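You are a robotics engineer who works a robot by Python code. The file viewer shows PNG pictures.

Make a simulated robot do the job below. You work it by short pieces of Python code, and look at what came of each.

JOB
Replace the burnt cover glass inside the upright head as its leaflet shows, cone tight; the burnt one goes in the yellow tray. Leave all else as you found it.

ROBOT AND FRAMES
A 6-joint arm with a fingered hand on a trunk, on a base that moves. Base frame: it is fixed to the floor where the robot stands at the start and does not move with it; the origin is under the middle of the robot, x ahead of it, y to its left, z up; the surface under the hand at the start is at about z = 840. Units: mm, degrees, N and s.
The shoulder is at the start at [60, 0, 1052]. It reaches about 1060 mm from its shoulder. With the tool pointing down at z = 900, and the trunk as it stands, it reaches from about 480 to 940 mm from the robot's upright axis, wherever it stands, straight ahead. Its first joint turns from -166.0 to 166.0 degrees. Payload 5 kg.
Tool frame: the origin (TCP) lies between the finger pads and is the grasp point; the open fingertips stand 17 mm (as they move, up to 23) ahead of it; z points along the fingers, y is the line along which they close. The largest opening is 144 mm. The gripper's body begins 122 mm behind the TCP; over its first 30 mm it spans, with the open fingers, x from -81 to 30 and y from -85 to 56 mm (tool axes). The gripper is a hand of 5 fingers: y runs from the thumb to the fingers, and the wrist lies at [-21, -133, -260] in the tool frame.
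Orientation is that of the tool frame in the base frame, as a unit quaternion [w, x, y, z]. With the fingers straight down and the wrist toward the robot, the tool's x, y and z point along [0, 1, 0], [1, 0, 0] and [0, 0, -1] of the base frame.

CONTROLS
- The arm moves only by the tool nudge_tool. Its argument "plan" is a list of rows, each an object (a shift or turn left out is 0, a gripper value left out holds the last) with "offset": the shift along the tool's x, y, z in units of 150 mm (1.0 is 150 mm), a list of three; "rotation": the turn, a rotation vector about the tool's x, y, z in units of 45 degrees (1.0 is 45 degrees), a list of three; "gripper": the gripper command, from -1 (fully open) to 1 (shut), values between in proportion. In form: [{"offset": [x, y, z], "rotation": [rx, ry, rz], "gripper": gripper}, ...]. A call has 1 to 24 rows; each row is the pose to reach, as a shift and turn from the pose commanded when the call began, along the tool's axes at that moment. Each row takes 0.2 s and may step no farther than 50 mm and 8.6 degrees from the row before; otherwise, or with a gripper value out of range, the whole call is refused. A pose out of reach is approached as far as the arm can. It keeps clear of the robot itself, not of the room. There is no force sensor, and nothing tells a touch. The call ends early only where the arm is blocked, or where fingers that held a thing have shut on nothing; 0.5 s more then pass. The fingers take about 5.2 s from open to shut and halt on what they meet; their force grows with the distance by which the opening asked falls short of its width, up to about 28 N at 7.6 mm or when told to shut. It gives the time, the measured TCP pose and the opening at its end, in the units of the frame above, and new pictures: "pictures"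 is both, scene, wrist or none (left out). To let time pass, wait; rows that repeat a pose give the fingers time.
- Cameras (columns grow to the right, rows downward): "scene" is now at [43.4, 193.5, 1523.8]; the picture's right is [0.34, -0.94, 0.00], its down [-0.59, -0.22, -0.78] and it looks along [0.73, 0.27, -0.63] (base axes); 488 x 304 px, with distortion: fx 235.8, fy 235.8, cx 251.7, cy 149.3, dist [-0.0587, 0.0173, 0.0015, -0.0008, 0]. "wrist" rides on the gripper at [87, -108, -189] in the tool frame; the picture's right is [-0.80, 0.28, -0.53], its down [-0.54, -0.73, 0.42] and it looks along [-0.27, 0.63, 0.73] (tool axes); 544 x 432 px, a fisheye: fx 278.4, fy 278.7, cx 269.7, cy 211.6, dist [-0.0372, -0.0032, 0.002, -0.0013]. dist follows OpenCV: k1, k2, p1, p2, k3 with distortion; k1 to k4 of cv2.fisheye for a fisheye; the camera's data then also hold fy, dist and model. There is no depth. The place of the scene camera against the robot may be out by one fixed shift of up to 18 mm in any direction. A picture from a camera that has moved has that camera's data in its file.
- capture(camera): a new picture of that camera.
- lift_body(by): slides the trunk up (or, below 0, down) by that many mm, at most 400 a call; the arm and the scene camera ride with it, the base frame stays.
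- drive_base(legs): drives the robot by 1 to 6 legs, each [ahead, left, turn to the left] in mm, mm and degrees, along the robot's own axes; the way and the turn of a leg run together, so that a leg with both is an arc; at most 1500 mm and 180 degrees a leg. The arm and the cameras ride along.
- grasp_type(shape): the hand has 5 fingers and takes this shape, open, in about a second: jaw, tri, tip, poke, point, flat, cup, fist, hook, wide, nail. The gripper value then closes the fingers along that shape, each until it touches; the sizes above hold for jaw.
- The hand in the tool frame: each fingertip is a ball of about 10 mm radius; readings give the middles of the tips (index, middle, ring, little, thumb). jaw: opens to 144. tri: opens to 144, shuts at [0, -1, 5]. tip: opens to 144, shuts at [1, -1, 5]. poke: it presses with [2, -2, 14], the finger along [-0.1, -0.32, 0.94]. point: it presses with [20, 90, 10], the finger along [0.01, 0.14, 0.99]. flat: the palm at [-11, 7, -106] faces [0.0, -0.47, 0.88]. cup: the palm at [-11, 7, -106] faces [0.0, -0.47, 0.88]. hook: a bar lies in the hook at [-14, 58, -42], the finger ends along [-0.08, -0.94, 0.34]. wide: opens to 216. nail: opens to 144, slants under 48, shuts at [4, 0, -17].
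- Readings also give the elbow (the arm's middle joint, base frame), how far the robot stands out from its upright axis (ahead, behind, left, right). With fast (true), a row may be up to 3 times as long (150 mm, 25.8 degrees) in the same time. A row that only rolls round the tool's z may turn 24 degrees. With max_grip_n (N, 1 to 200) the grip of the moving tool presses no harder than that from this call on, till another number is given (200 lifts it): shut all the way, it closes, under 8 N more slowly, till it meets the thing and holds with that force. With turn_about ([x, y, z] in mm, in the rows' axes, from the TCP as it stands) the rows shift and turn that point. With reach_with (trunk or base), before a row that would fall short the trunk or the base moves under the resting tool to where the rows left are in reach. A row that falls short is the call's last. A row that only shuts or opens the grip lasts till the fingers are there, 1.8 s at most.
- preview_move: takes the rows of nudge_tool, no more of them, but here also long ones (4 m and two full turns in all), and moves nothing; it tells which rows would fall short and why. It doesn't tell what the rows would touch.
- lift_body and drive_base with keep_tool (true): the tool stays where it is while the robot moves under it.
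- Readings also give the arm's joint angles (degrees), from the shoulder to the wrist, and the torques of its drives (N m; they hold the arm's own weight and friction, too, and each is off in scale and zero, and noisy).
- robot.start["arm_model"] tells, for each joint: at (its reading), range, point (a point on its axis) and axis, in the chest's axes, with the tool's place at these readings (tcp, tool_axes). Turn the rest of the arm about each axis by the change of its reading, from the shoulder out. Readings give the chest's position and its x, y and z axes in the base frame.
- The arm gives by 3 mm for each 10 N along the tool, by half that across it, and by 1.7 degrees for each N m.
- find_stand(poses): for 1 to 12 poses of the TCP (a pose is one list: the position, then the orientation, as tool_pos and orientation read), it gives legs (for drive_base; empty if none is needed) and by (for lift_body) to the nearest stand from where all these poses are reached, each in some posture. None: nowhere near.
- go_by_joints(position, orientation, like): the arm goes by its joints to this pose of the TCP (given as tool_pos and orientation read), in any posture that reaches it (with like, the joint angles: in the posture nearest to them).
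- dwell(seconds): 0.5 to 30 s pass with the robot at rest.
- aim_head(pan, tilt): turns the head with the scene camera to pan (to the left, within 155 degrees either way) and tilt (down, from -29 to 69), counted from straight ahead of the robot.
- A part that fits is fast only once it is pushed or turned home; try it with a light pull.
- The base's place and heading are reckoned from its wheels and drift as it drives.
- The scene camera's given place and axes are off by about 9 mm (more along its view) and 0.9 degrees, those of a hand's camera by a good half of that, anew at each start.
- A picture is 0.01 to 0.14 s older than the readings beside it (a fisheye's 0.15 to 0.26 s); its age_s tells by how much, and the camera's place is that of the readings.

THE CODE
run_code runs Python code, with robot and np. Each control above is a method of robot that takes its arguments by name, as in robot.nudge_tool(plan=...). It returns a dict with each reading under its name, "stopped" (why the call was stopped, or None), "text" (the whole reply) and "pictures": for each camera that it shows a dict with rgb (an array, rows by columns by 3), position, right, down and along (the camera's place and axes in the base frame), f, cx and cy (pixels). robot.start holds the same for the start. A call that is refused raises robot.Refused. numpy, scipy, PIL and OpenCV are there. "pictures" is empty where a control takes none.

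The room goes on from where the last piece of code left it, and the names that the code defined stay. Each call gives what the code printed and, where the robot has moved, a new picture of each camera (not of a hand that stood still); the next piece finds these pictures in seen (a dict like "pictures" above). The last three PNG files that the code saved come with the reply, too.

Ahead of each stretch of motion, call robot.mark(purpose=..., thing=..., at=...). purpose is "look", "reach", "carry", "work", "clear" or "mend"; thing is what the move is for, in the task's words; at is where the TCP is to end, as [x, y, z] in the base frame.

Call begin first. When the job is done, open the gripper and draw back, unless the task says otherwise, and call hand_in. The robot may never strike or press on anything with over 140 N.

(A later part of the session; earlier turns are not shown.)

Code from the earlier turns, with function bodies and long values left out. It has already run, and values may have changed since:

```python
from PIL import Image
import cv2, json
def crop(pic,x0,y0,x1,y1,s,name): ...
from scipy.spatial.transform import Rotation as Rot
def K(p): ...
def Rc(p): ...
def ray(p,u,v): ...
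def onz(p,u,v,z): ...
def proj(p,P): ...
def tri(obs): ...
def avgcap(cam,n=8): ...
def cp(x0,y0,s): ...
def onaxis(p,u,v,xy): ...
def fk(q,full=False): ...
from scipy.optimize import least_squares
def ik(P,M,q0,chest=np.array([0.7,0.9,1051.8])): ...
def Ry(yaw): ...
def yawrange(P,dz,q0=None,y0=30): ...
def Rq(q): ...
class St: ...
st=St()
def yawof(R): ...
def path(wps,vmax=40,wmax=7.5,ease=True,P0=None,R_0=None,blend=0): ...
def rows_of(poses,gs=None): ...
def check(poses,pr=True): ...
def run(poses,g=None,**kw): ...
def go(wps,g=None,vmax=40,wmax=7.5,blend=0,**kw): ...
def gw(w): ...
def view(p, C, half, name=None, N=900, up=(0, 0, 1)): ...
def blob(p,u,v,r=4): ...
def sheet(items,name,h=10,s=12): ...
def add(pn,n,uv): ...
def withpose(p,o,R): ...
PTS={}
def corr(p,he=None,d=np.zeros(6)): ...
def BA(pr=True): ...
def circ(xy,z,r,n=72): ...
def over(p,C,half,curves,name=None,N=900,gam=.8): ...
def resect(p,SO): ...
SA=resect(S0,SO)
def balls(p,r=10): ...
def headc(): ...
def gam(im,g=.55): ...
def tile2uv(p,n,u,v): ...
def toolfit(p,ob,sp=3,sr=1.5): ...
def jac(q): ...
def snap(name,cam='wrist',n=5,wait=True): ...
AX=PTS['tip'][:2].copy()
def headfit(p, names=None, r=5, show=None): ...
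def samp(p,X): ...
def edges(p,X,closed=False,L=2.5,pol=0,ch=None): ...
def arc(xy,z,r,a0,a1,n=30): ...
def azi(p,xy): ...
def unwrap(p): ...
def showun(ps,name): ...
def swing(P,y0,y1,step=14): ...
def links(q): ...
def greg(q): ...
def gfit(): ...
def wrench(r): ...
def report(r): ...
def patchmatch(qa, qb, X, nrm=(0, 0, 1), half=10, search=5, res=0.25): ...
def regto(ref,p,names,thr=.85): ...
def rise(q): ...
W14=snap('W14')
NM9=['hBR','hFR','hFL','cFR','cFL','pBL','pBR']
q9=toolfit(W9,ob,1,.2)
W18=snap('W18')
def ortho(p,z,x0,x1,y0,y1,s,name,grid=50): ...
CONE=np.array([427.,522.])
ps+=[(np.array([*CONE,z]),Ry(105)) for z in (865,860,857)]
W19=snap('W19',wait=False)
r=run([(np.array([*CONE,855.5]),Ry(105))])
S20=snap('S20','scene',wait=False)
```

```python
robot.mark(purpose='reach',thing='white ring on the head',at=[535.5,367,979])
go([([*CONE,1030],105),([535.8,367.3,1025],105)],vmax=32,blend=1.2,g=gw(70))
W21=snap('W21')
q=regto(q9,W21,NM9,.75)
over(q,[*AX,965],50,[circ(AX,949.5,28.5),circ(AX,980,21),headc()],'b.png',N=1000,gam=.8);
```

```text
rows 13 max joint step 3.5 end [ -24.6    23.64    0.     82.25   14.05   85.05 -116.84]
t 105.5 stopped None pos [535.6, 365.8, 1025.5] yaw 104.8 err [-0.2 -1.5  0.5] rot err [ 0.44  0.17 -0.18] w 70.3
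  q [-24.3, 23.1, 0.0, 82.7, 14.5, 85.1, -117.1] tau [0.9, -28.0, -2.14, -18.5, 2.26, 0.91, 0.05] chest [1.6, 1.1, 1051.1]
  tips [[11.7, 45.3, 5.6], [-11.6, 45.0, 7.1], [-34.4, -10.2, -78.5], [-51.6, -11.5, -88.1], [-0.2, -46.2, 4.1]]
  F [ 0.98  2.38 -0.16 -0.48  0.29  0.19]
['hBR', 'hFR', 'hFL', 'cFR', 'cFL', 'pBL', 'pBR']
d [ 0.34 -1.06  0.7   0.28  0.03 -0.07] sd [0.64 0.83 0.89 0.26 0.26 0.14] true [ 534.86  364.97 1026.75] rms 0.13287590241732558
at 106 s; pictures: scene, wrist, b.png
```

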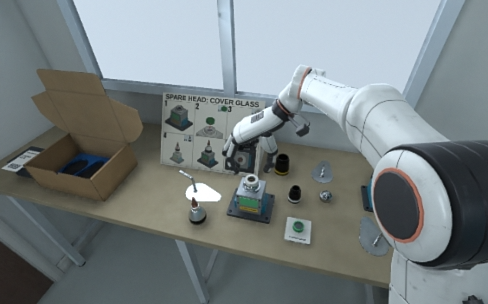

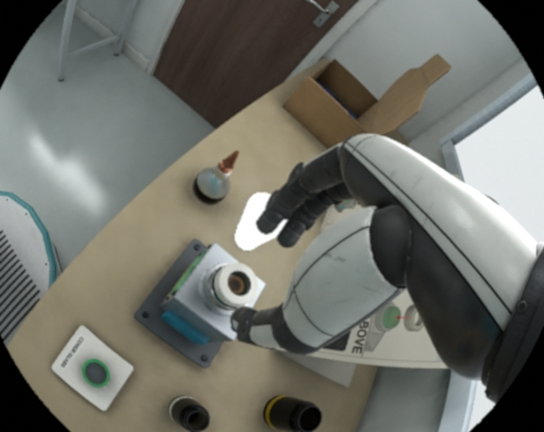

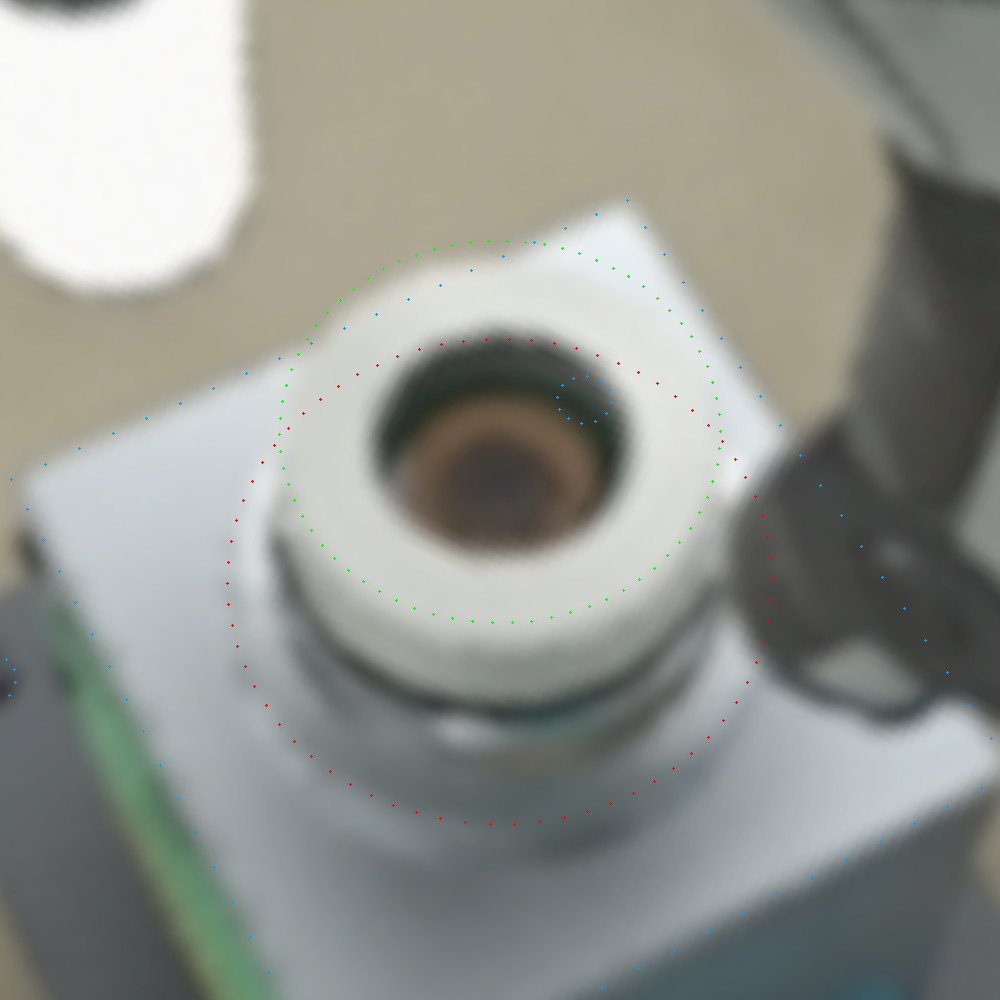

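```python
def fitcirc(qs,x0,arcs=None,free=(0,1,2,3),L=2.5,pol=0,ch=None,gmin=4,pr=True):
    x=np.array(x0,float);free=list(free)
    def pts(q,y,i):
        a=azi(q,np.array(x0[:2]));A=[(0,355)] if arcs is None or arcs[i] is None else arcs[i]
        return [arc(y[:2],y[2],y[3],a+a0,a+a1,max(int(abs(a1-a0)/5),3)) for a0,a1 in A]
    for it in range(4):
        E=[[edges(q,X,L=L if it<2 else min(L,1.5),pol=pol,ch=ch) for X in pts(q,x,i)] for i,q in enumerate(qs)]
        def f(v):
            y=x.copy();y[free]=v
            return np.concatenate([((proj(q,X)-e)*n).sum(1)*(g>gmin) for i,q in enumerate(qs) for X,(e,n,g) in zip(pts(q,y,i),E[i])])
        s=least_squares(f,x[free],loss='soft_l1',f_scale=.25);x[free]=s.x
    if pr: print('circle',x,'rms px %.2f'%s.fun.std())
    return x
q21=q
def scn(p):
    # apply the mount correction found for the first scene picture
    return withpose(p,np.array(SA['position']),Rc(SA))
S21=scn(snap('S21','scene',n=10,wait=False))
xi=fitcirc([q21],[*AX,978,12],free=(0,1,3))
xi=fitcirc([q21],[*AX,978,12],free=(2,3))
xi=fitcirc([q21,S21],[*AX,978,12],L=1.5)
cs2=[circ(AX,978,21.5),circ(AX,965,21.5),circ(AX,960,23),circ(AX,949,28.5),circ(AX,936.5,28.5)]
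q18=corr(W18);q18=toolfit(W18,{n:blob(W18,*proj(q18,PTS[n])[0],5) for n in ['hBR','hFR','hFL']},1,.2)
Image.fromarray(np.hstack([over(x,[*AX,965],42,cs2,N=660,gam=.9) for x in (q21,q18,S21)])).save('a.png')
view(corr(W14),[748,470,1000],60,'b.png',1000);
```

```text
circle [534.69 364.42 978.    12.31] rms px 0.12
circle [534.84 365.2  976.65  12.37] rms px 0.17
circle [535.01 365.22 976.66  12.38] rms px 0.24
d [ 0.21  0.28  0.19  0.04 -0.05 -0.02] sd [0.58 0.58 0.83 0.17 0.17 0.16] true [ 535.27  365.74 1025.6 ] rms 0.222281650318567
at 106 s; pictures: a.png, b.png
```

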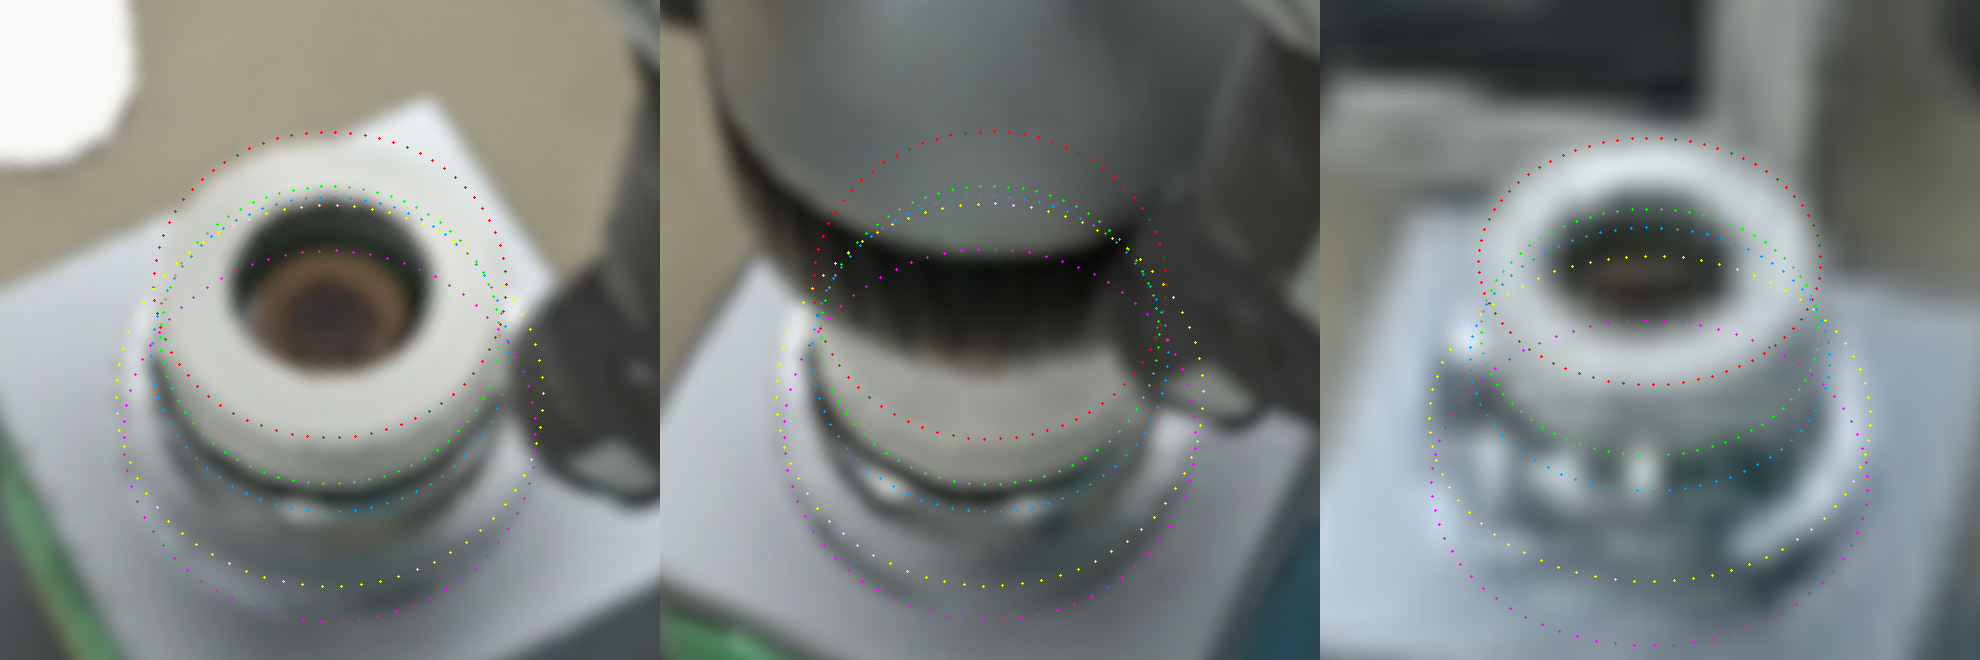

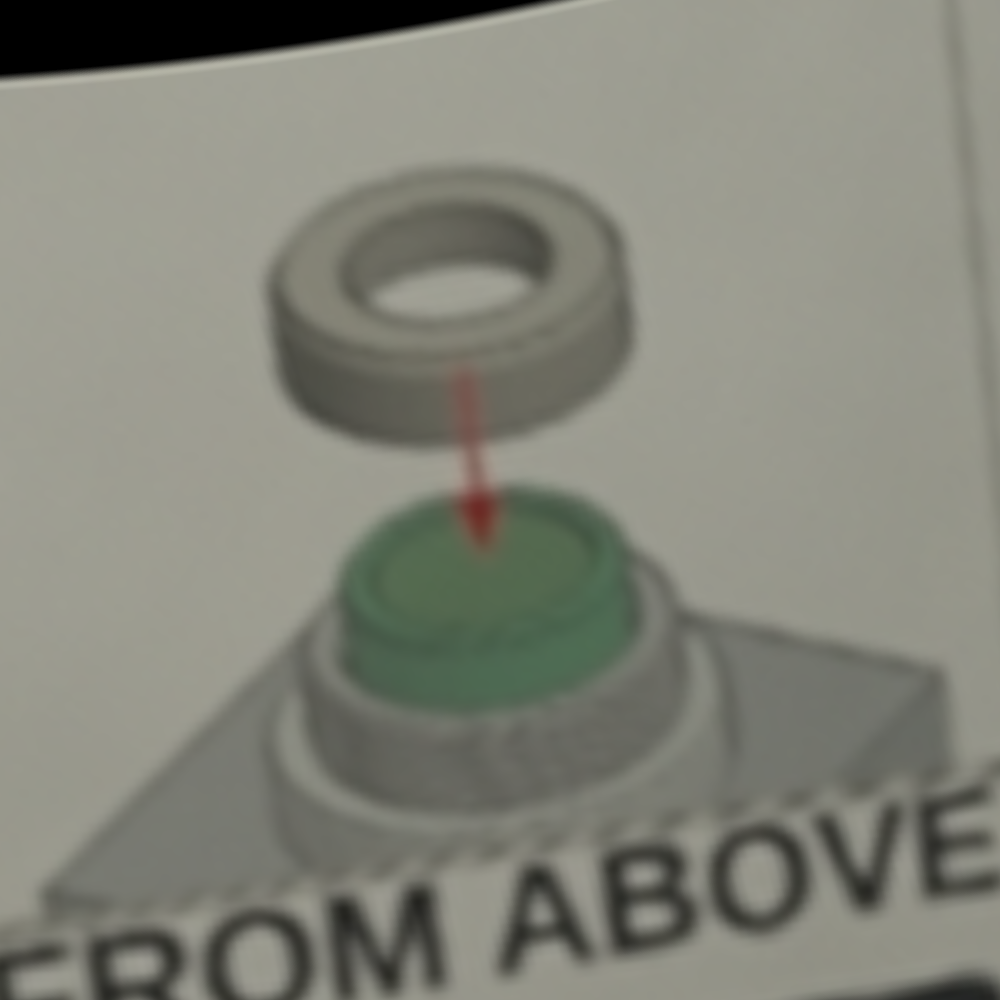

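```python
def Rt(yaw,t=1.8): return Ry(yaw)@Rot.from_euler('x',-t,degrees=True).as_matrix()
print([(Rt(105)@np.array(t))[2] for t in ([12,30,6],[0,-32,4])])
P=np.array([536.0,366.7,975.3])
go([(P,Rt(105))],vmax=14,g=gw(56))
W22=snap('W22')
q=regto(q9,W22,NM9,.75)
xi=fitcirc([q],[*AX,976.7,12.4],arcs=[[(-150,60)]],free=(0,1))
over(q,[*AX,965],55,balls(q)+[circ(AX,976.7,21.5),circ(AX,964,21.5)],'b.png',N=1000,gam=.9);
```

```text
[np.float64(-5.054716589850541), np.float64(-5.003170531963032)]
rows 5 max joint step 1.5 end [ -23.81   25.61    0.     87.12   19.73   79.3  -120.74]
t 107.5 stopped None pos [534.5, 365.2, 976.9] yaw 104.8 err [-1.5 -1.5  1.6] rot err [-0.18 -0.03 -0.18] w 56.3
  q [-23.7, 25.1, 0.0, 87.4, 19.6, 79.4, -120.7] tau [2.03, -29.24, -1.95, -17.52, 2.37, 0.95, -0.03] chest [1.6, 1.1, 1051.2]
  tips [[12.3, 38.5, 4.9], [-11.8, 38.8, 5.2], [-34.4, -10.2, -78.5], [-52.1, -12.1, -87.9], [-0.3, -40.0, 4.1]]
  F [-0.98 -0.44 -0.93  0.53 -0.27 -0.24]
['hBR', 'hFR', 'hFL', 'cFR', 'cFL', 'pBL', 'pBR']
d [ 0.73  0.07  0.42 -0.05  0.05  0.25] sd [0.38 0.55 0.69 0.23 0.23 0.12] true [535.15 365.18 977.04] rms 0.38144616922862656
circle [534.72 366.51 976.7   12.4 ] rms px 0.10
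at 108 s; pictures: scene, wrist, b.png
```

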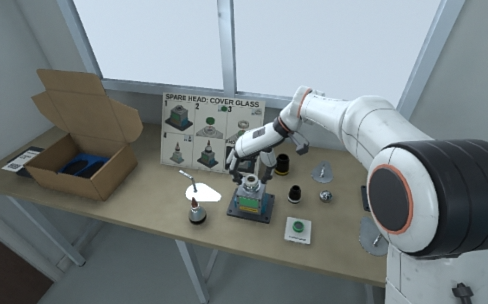

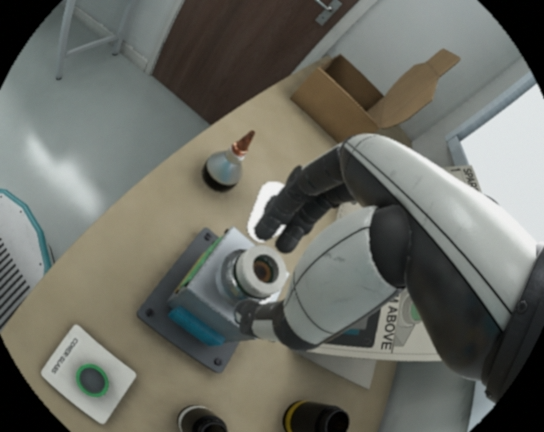

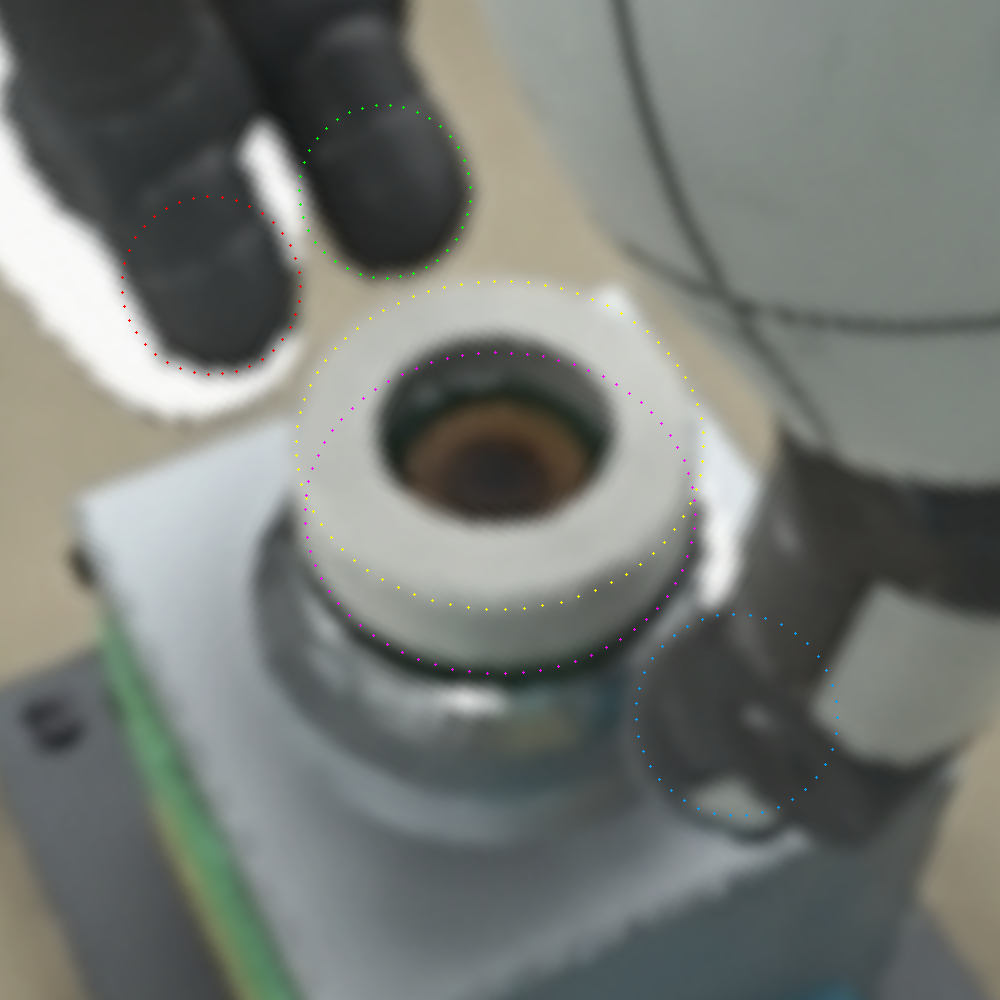

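```python
run([(st.P,st.R)],g=1.,max_grip_n=10)
W23=snap('W23',wait=False)
q23=regto(q9,W23,['hBR','hFR','hFL','cFR','pBL','pBR'],.75)
fitcirc([q23],[*AX,976.7,12.4],arcs=[[(-150,60)]],free=(0,1))
robot.mark(purpose='carry',thing='white ring: set it aside on the bench',at=[510,80,855])
go([([536.0,366.7,992],Rt(105))],vmax=5)
W24=snap('W24',wait=False)
Image.fromarray(np.hstack([over(x,[*AX,970],55,balls(x),N=800,gam=.9) for x in (q23,corr(W24))])).save('b.png')
```

```text
t 109.7 stopped None pos [534.6, 365.3, 977.2] yaw 104.8 err [-1.4 -1.4  1.9] rot err [-0.18 -0.03 -0.18] w 36.4
  q [-23.7, 25.1, 0.0, 87.5, 19.6, 79.4, -120.7] tau [1.49, -29.12, -2.11, -17.67, 2.2, 0.97, 0.06] chest [1.5, 1.1, 1051.1]
  tips [[11.8, 28.1, 5.1], [-11.2, 26.7, 4.2], [-34.7, -10.2, -86.0], [-51.0, -10.2, -93.7], [0.0, -29.9, 4.1]]
  F [-0.85  0.59 -0.61  0.02 -0.2  -0.19]
['hBR', 'hFR', 'hFL', 'cFR', 'pBL', 'pBR']
d [ 0.33 -0.15  0.84  0.03 -0.1   0.33] sd [0.47 0.56 0.83 0.23 0.25 0.13] true [534.75 365.   977.5 ] rms 0.3977384606687611
circle [534.2 366.1 976.7  12.4] rms px 0.15
rows 5 max joint step 0.5 end [ -23.81   24.83    0.     85.85   18.47   81.21 -119.95]
t 111.1 stopped None pos [536.3, 365.3, 992.5] yaw 104.8 err [ 0.3 -1.4  0.5] rot err [-0.18 -0.03 -0.18] w 35.7
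  q [-23.6, 24.4, 0.0, 86.1, 18.3, 81.3, -120.0] tau [1.4, -28.34, -2.15, -18.29, 2.28, 1.02, 0.03] chest [1.6, 1.1, 1051.1]
  tips [[12.9, 26.5, 5.0], [-12.4, 26.8, 6.6], [-35.8, -6.5, -92.5], [-52.9, -7.3, -99.3], [0.2, -29.5, 3.7]]
  F [ 1.24  1.6  -0.4  -0.18  0.36  0.19]
at 111 s; pictures: scene, wrist, b.png
```

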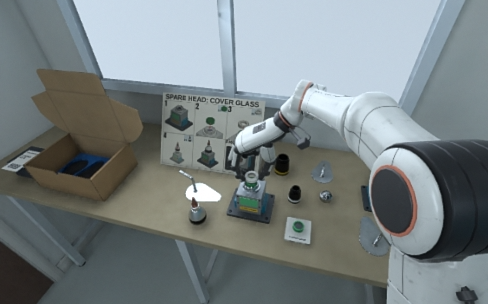

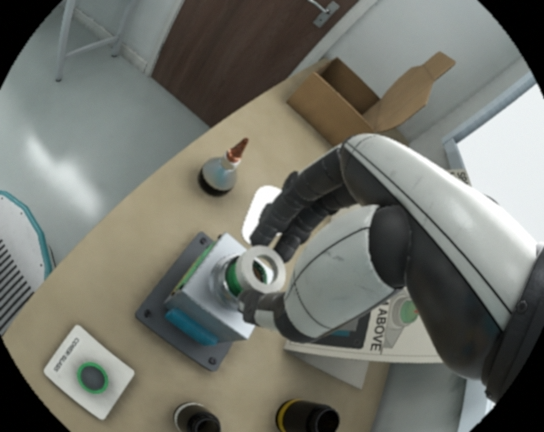

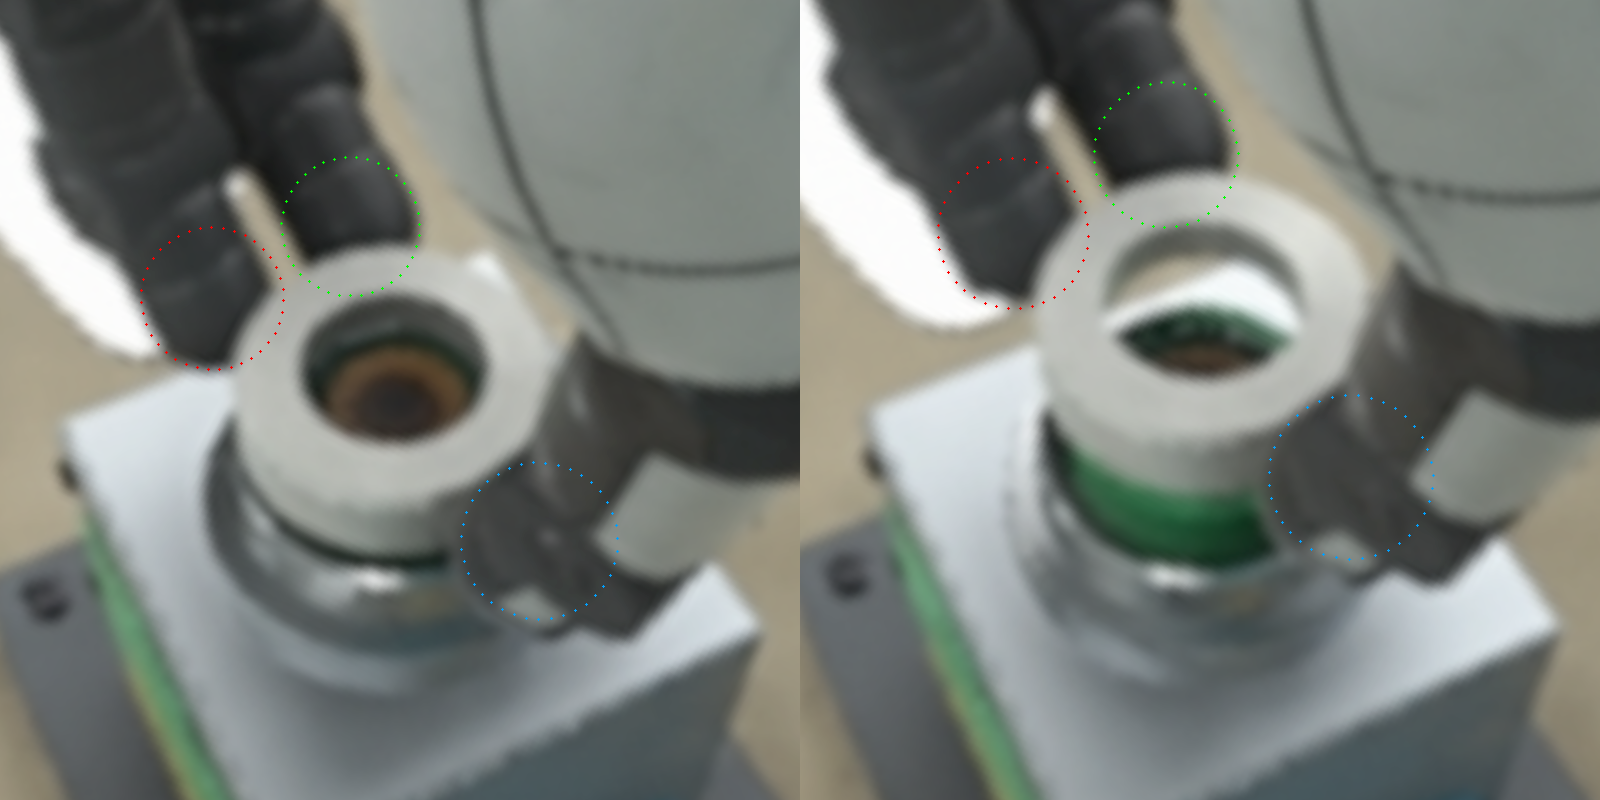

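```python
RING=np.array([520.,80.])
ps=path([([535,355,1008],Rt(104)),([528,270,1005],Rt(95)),([*RING,930],Rt(75)),([*RING,872],Rt(75))],vmax=32,blend=.8)
ps+=[(np.array([*RING,z]),Rt(75)) for z in (863,858,855)]
assert check(ps);run(ps)
W25=snap('W25',wait=False)
q=corr(W25);over(q,[*RING,850],55,balls(q),'b.png',N=800,gam=.9);
```

```text
rows 16 max joint step 4.4 end [   8.09   16.09    0.    120.22   35.73   60.84 -135.86]
t 114.5 stopped None pos [520.0, 78.7, 857.4] yaw 74.9 err [ 0.  -1.3  2.4] rot err [ 0.05  0.   -0.06] w 35.3
  q [8.4, 15.7, 0.0, 120.1, 35.2, 61.4, -135.7] tau [1.48, -20.17, -1.96, -13.86, 1.52, 1.05, -0.13] chest [0.1, 0.0, 1051.1]
  tips [[13.1, 27.3, 6.5], [-12.4, 26.6, 6.3], [-35.6, -6.4, -93.7], [-52.9, -7.3, -99.3], [0.2, -29.5, 3.7]]
  F [  0.01   1.72 -10.78   0.92  -0.57  -0.23]
at 115 s; pictures: scene, wrist, b.png
```

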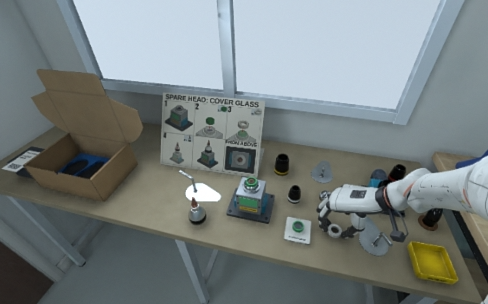

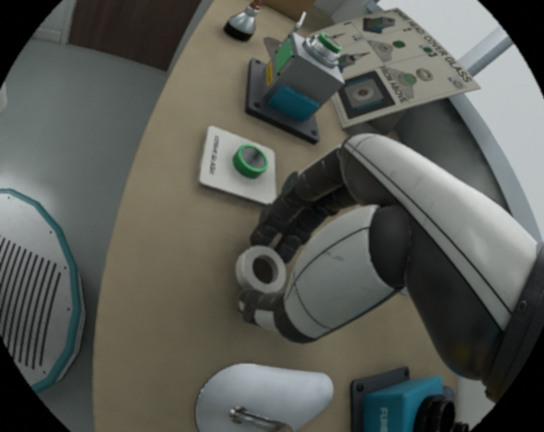

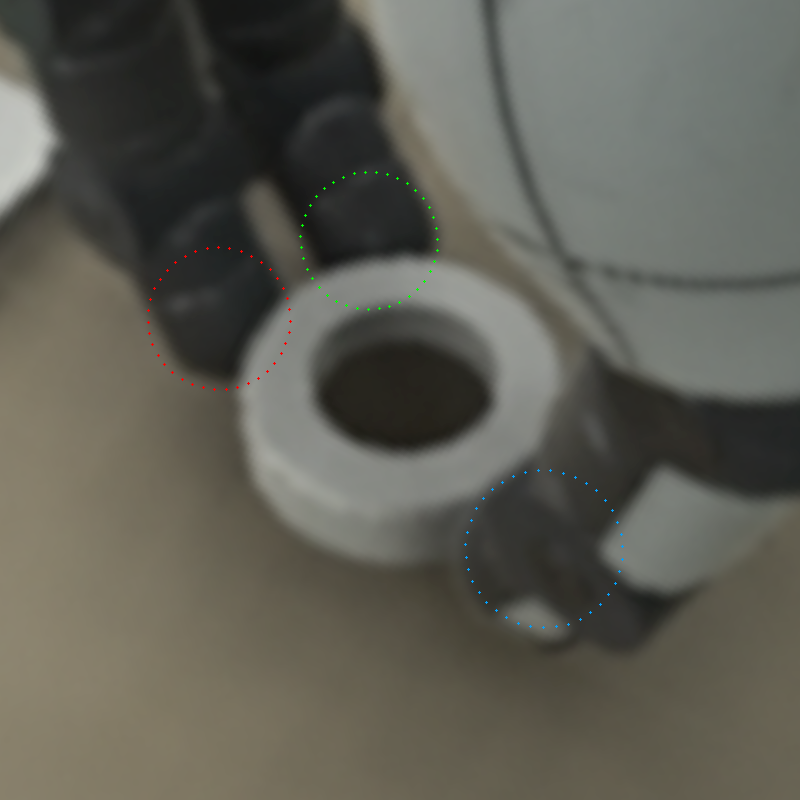

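```python
robot.mark(purpose='clear',thing='white ring',at=[*RING,930])
P=np.array([*RING,856.])
run([(P,Rt(75)),(P,Rt(75))],g=gw(56))
W26=snap('W26',wait=False)
q=corr(W26);over(q,[*RING,850],55,balls(q),'b.png',N=800,gam=.9)
for p in (W23,W25,W26):
    q=corr(p);x=fitcirc([q],[*q['aP'][:2],q['aP'][2]-1,12.4],arcs=[[(-130,100)]],free=(0,1,2),L=4);print(q['aR'].T@(x[:3]-q['aP']))
over(q,[*AX,960],40,[circ(AX,970,18),circ(AX,960,23.5)],'a.png',N=800,gam=.9)
over(q,[497,195,852],40,[],'c.png',N=800,gam=.9);
```

```text
t 115.4 stopped None pos [520.1, 79.1, 857.5] yaw 74.9 err [ 0.1 -0.9  1.5] rot err [-0.18  0.03 -0.06] w 40.5
  q [8.3, 15.6, 0.0, 120.1, 35.2, 61.3, -135.6] tau [2.13, -20.65, -1.95, -13.68, 1.41, 1.12, -0.07] chest [0.2, 0.1, 1051.0]
  tips [[12.9, 32.1, 6.3], [-13.2, 31.2, 6.5], [-35.6, -6.4, -93.7], [-52.9, -7.3, -99.3], [0.6, -32.3, 3.7]]
  F [-1.52  0.34 -9.46  1.02 -0.73 -0.35]
circle [533.45 364.9  977.97  12.4 ] rms px 0.14
[ 1.    0.04 -1.31]
circle [518.71  78.3  858.36  12.4 ] rms px 0.18
[ 0.98 -0.02 -1.25]
circle [519.3   80.6  852.77  12.4 ] rms px 0.22
[1.01 1.3  4.57]
at 116 s; pictures: scene, wrist, b.png, a.png, c.png
```

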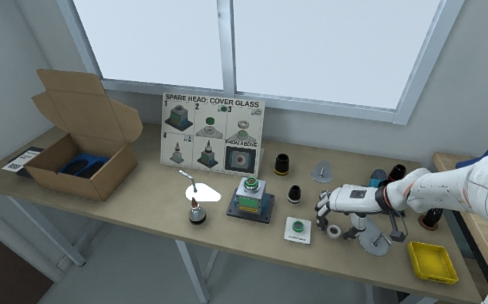

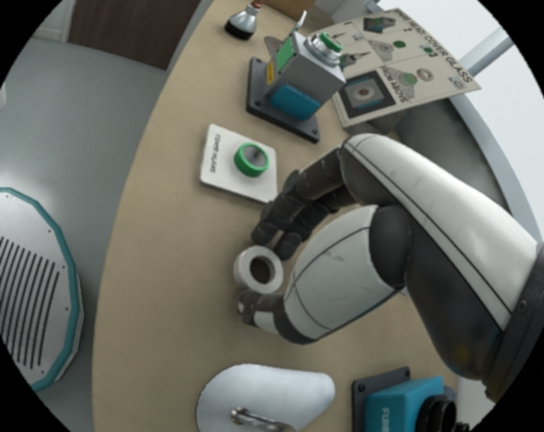

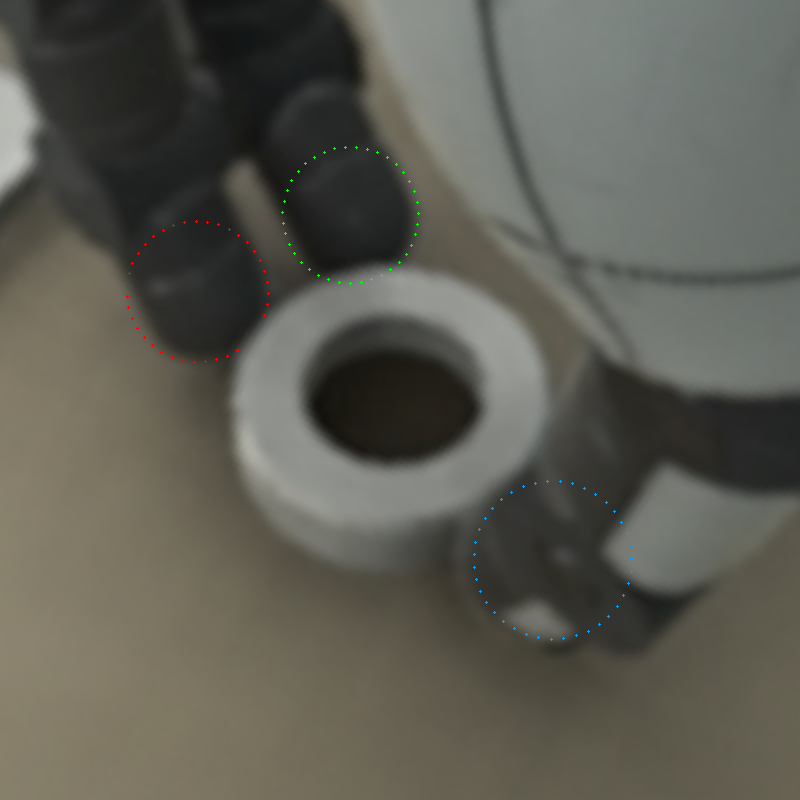

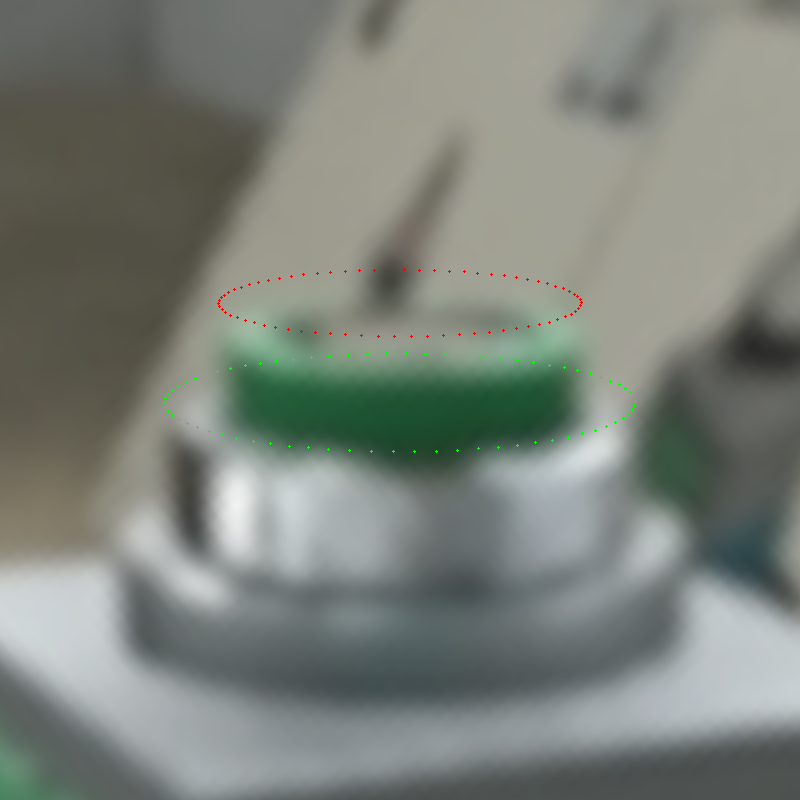

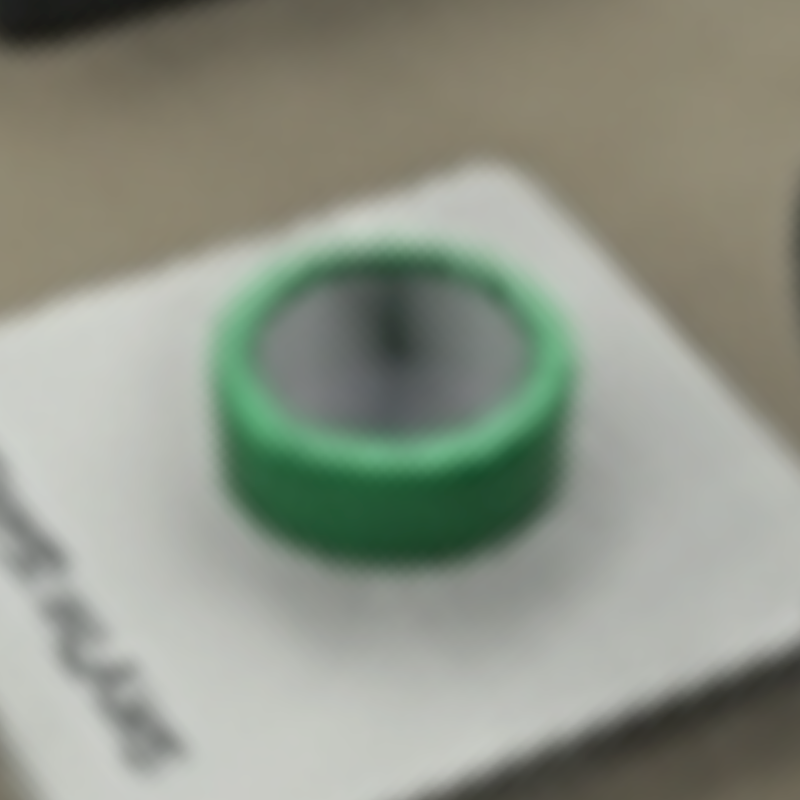

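```python
q=corr(W26)
sheet([(n,W26,proj(q,PTS[n])[0]) for n in ['hBR','hFR','hFL','cBR','cFR','cFL','lc','lBR','lTR','pBL','pBR']],'a.png')
robot.mark(purpose='reach',thing='burnt cover glass',at=[535,365,972])
ps=[(np.array([*RING,z]),Rt(75)) for z in (858,866)]
ps+=path([([*RING,930],Rt(75)),([528,240,1015],Rt(93)),([536,366.9,1010],Rt(105)),([536,366.9,995],Rt(105))],vmax=34,blend=.6,P0=ps[-1][0])
assert check(ps);run(ps,g=gw(50))
W27=snap('W27')
q27=regto(q9,W27,['hBR','hFR','hFL','cFR','pBL','pBR'],.75)
over(q27,[*AX,962],45,[circ(AX,967,17.7),circ(AX,958,23.2)],'b.png',N=1000,gam=.9);
```

```text
rows 15 max joint step 4.4 end [ -23.87   24.96    0.     85.2    18.19   81.64 -119.7 ]
t 119.0 stopped None pos [534.9, 365.3, 998.0] yaw 104.9 err [-1.1 -1.6  3. ] rot err [-0.32  0.18 -0.05] w 47.8
  q [-23.6, 24.4, 0.0, 85.5, 17.7, 82.3, -119.8] tau [2.1, -28.87, -2.12, -17.71, 2.31, 0.93, 0.01] chest [1.6, 1.1, 1052.3]
  tips [[12.9, 35.1, 7.0], [-11.4, 35.3, 6.3], [-34.7, -10.4, -78.0], [-52.3, -10.7, -86.9], [0.1, -36.4, 4.6]]
  F [-0.39 -0.31 -0.8   0.35 -0.1  -0.16]
['hBR', 'hFR', 'hFL', 'cFR', 'pBL', 'pBR']
d [ 0.83 -0.41 -1.76  0.4  -0.04 -0.35] sd [0.57 0.65 0.89 0.24 0.26 0.13] true [535.77 364.29 995.14] rms 0.4338418561990654
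at 120 s; pictures: scene, wrist, a.png, b.png
```

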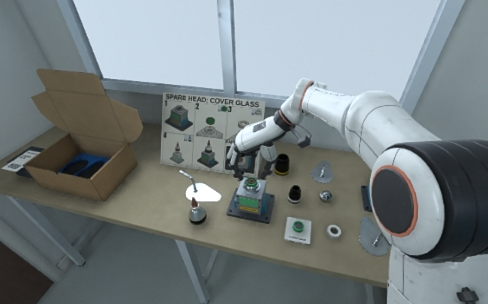

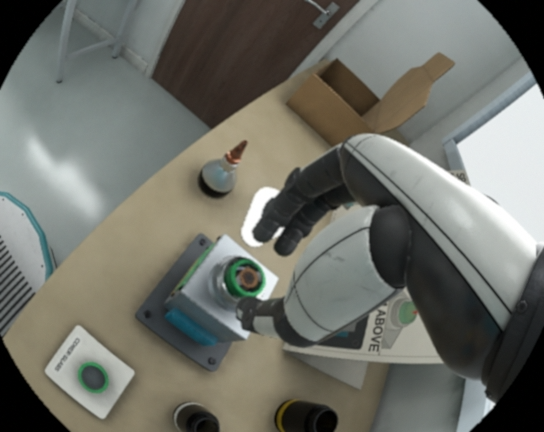

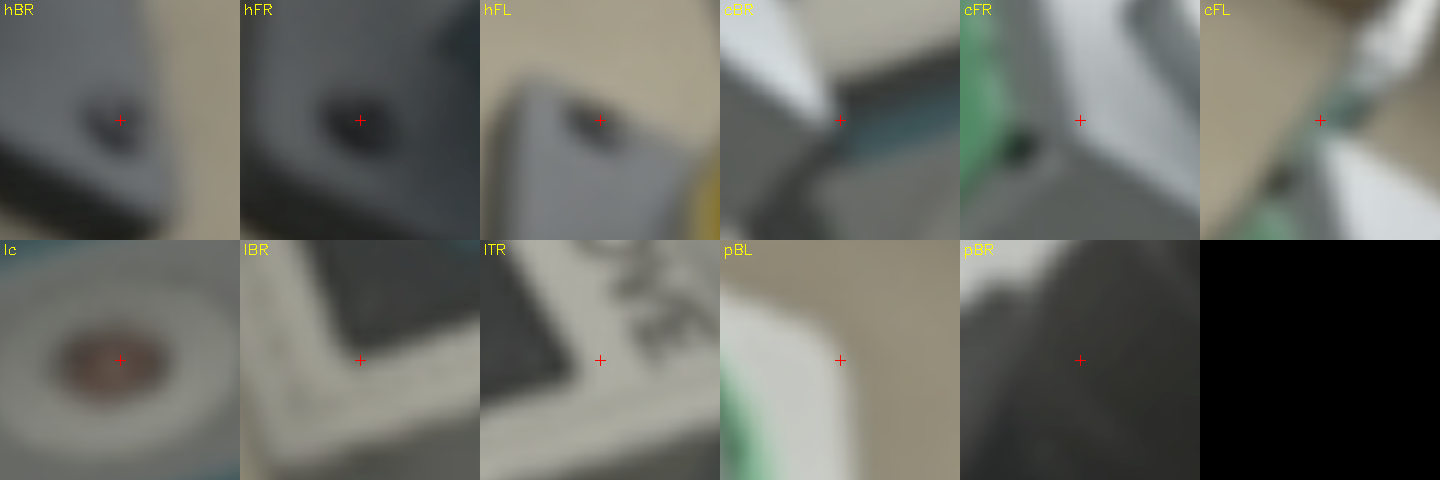

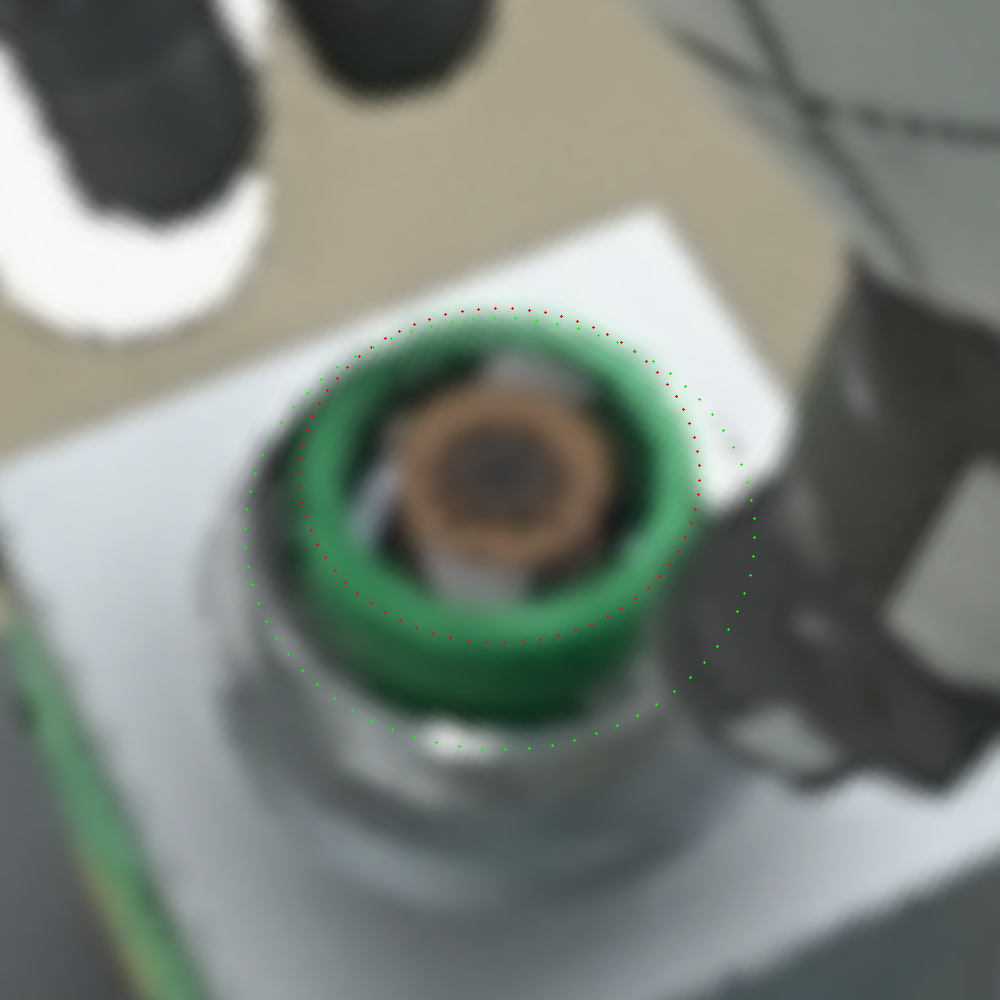

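```python
go([([535.7,366.9,970.0],Rt(105))],vmax=9,g=gw(44))
run([(st.P,st.R)],g=1.,max_grip_n=10)
W28=snap('W28',wait=False)
q28=regto(q27,W28,['hBR','hFR','hFL','cFR','cFL','pBL','pBR'],.75)
over(q28,[*AX,962],45,balls(q28)+[circ(AX,966.7,17.7),circ(AX,958,23.2)],'b.png',N=1000,gam=.8);
```

```text
rows 4 max joint step 1.2 end [ -23.85   25.88    0.     87.65   20.24   78.53 -121.02]
t 120.7 stopped None pos [535.5, 363.5, 971.5] yaw 105.1 err [-0.2 -3.4  1.5] rot err [-0.21  0.2   0.06] w 44.0
  q [-23.6, 25.5, 0.0, 87.7, 19.9, 79.1, -121.1] tau [1.77, -28.93, -2.13, -17.58, 2.31, 1.03, 0.01] chest [1.7, 1.1, 1052.2]
  tips [[11.8, 32.3, 5.7], [-11.2, 32.2, 5.3], [-36.1, -10.4, -78.8], [-51.6, -12.4, -88.6], [0.2, -33.8, 4.0]]
  F [-0.32  0.31 -1.04  0.29 -0.03 -0.1 ]
t 122.0 stopped None pos [534.1, 364.9, 972.8] yaw 104.9 err [-1.6 -2.   2.8] rot err [-0.08  0.1  -0.05] w 31.7
  q [-23.6, 25.4, 0.0, 87.7, 19.9, 79.1, -121.1] tau [1.64, -27.41, -2.06, -16.67, 1.75, 0.92, 0.04] chest [1.6, 1.1, 1052.3]
  tips [[12.2, 24.2, 4.7], [-11.1, 25.9, 5.2], [-35.1, -10.6, -84.2], [-51.3, -10.6, -93.0], [-0.6, -27.7, 4.5]]
  F [-0.25  0.36 -3.03 -0.06  0.1  -0.  ]
['hBR', 'hFR', 'hFL', 'cFR', 'cFL', 'pBL']
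d [ 0.55 -0.04 -2.1   0.54 -0.28 -0.27] sd [0.34 0.52 0.72 0.24 0.23 0.16] true [535.27 364.48 969.91] rms 0.14119677796499527
at 122 s; pictures: scene, wrist, b.png
```

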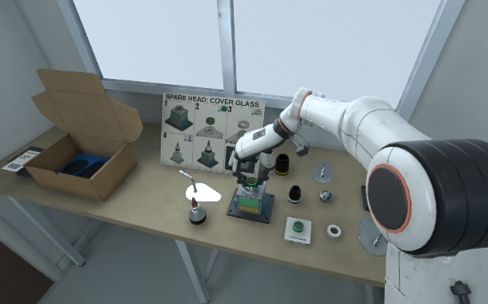

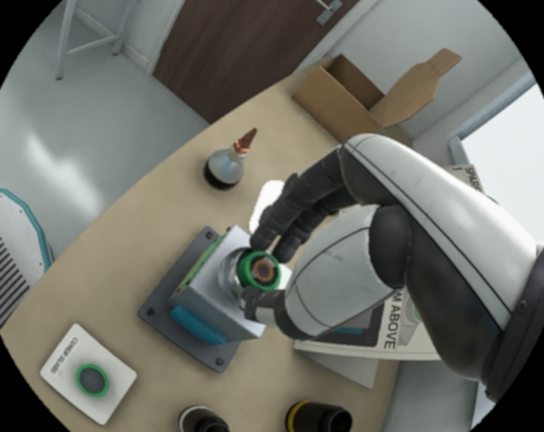

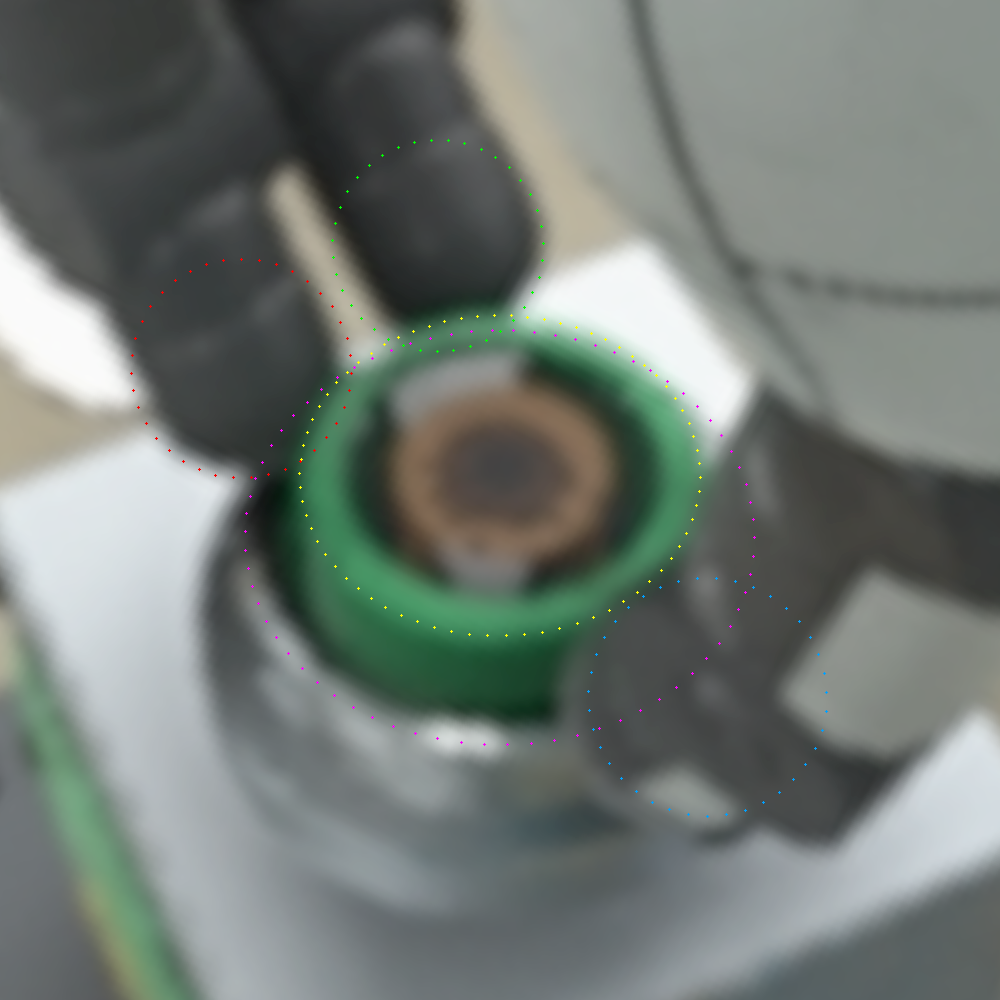

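```python
robot.mark(purpose='carry',thing='burnt cover glass: to the yellow tray',at=[505,-200,865])
run([(np.array([535.7,366.9,z]),Rt(105)) for z in (970.7,971.5,972.5,974.5,977.5,981,984)])
W29=snap('W29')
q=corr(W29)
over(q,[*AX,968],45,balls(q),'b.png',N=1000,gam=.8);
```

```text
t 123.9 stopped None pos [535.5, 364.2, 985.3] yaw 104.9 err [-0.2 -2.7  1.3] rot err [-0.08  0.1  -0.05] w 29.3
  q [-23.6, 24.7, 0.0, 86.8, 18.9, 80.6, -120.4] tau [1.7, -28.31, -1.86, -17.94, 2.23, 1.1, 0.06] chest [1.6, 1.1, 1052.2]
  tips [[13.0, 23.1, 5.9], [-11.9, 24.1, 5.4], [-36.3, -6.6, -92.4], [-53.0, -6.4, -100.5], [-0.3, -25.6, 3.4]]
  F [ 0.87  0.85 -0.7  -0.02  0.35  0.13]
at 124 s; pictures: scene, wrist, b.png
```

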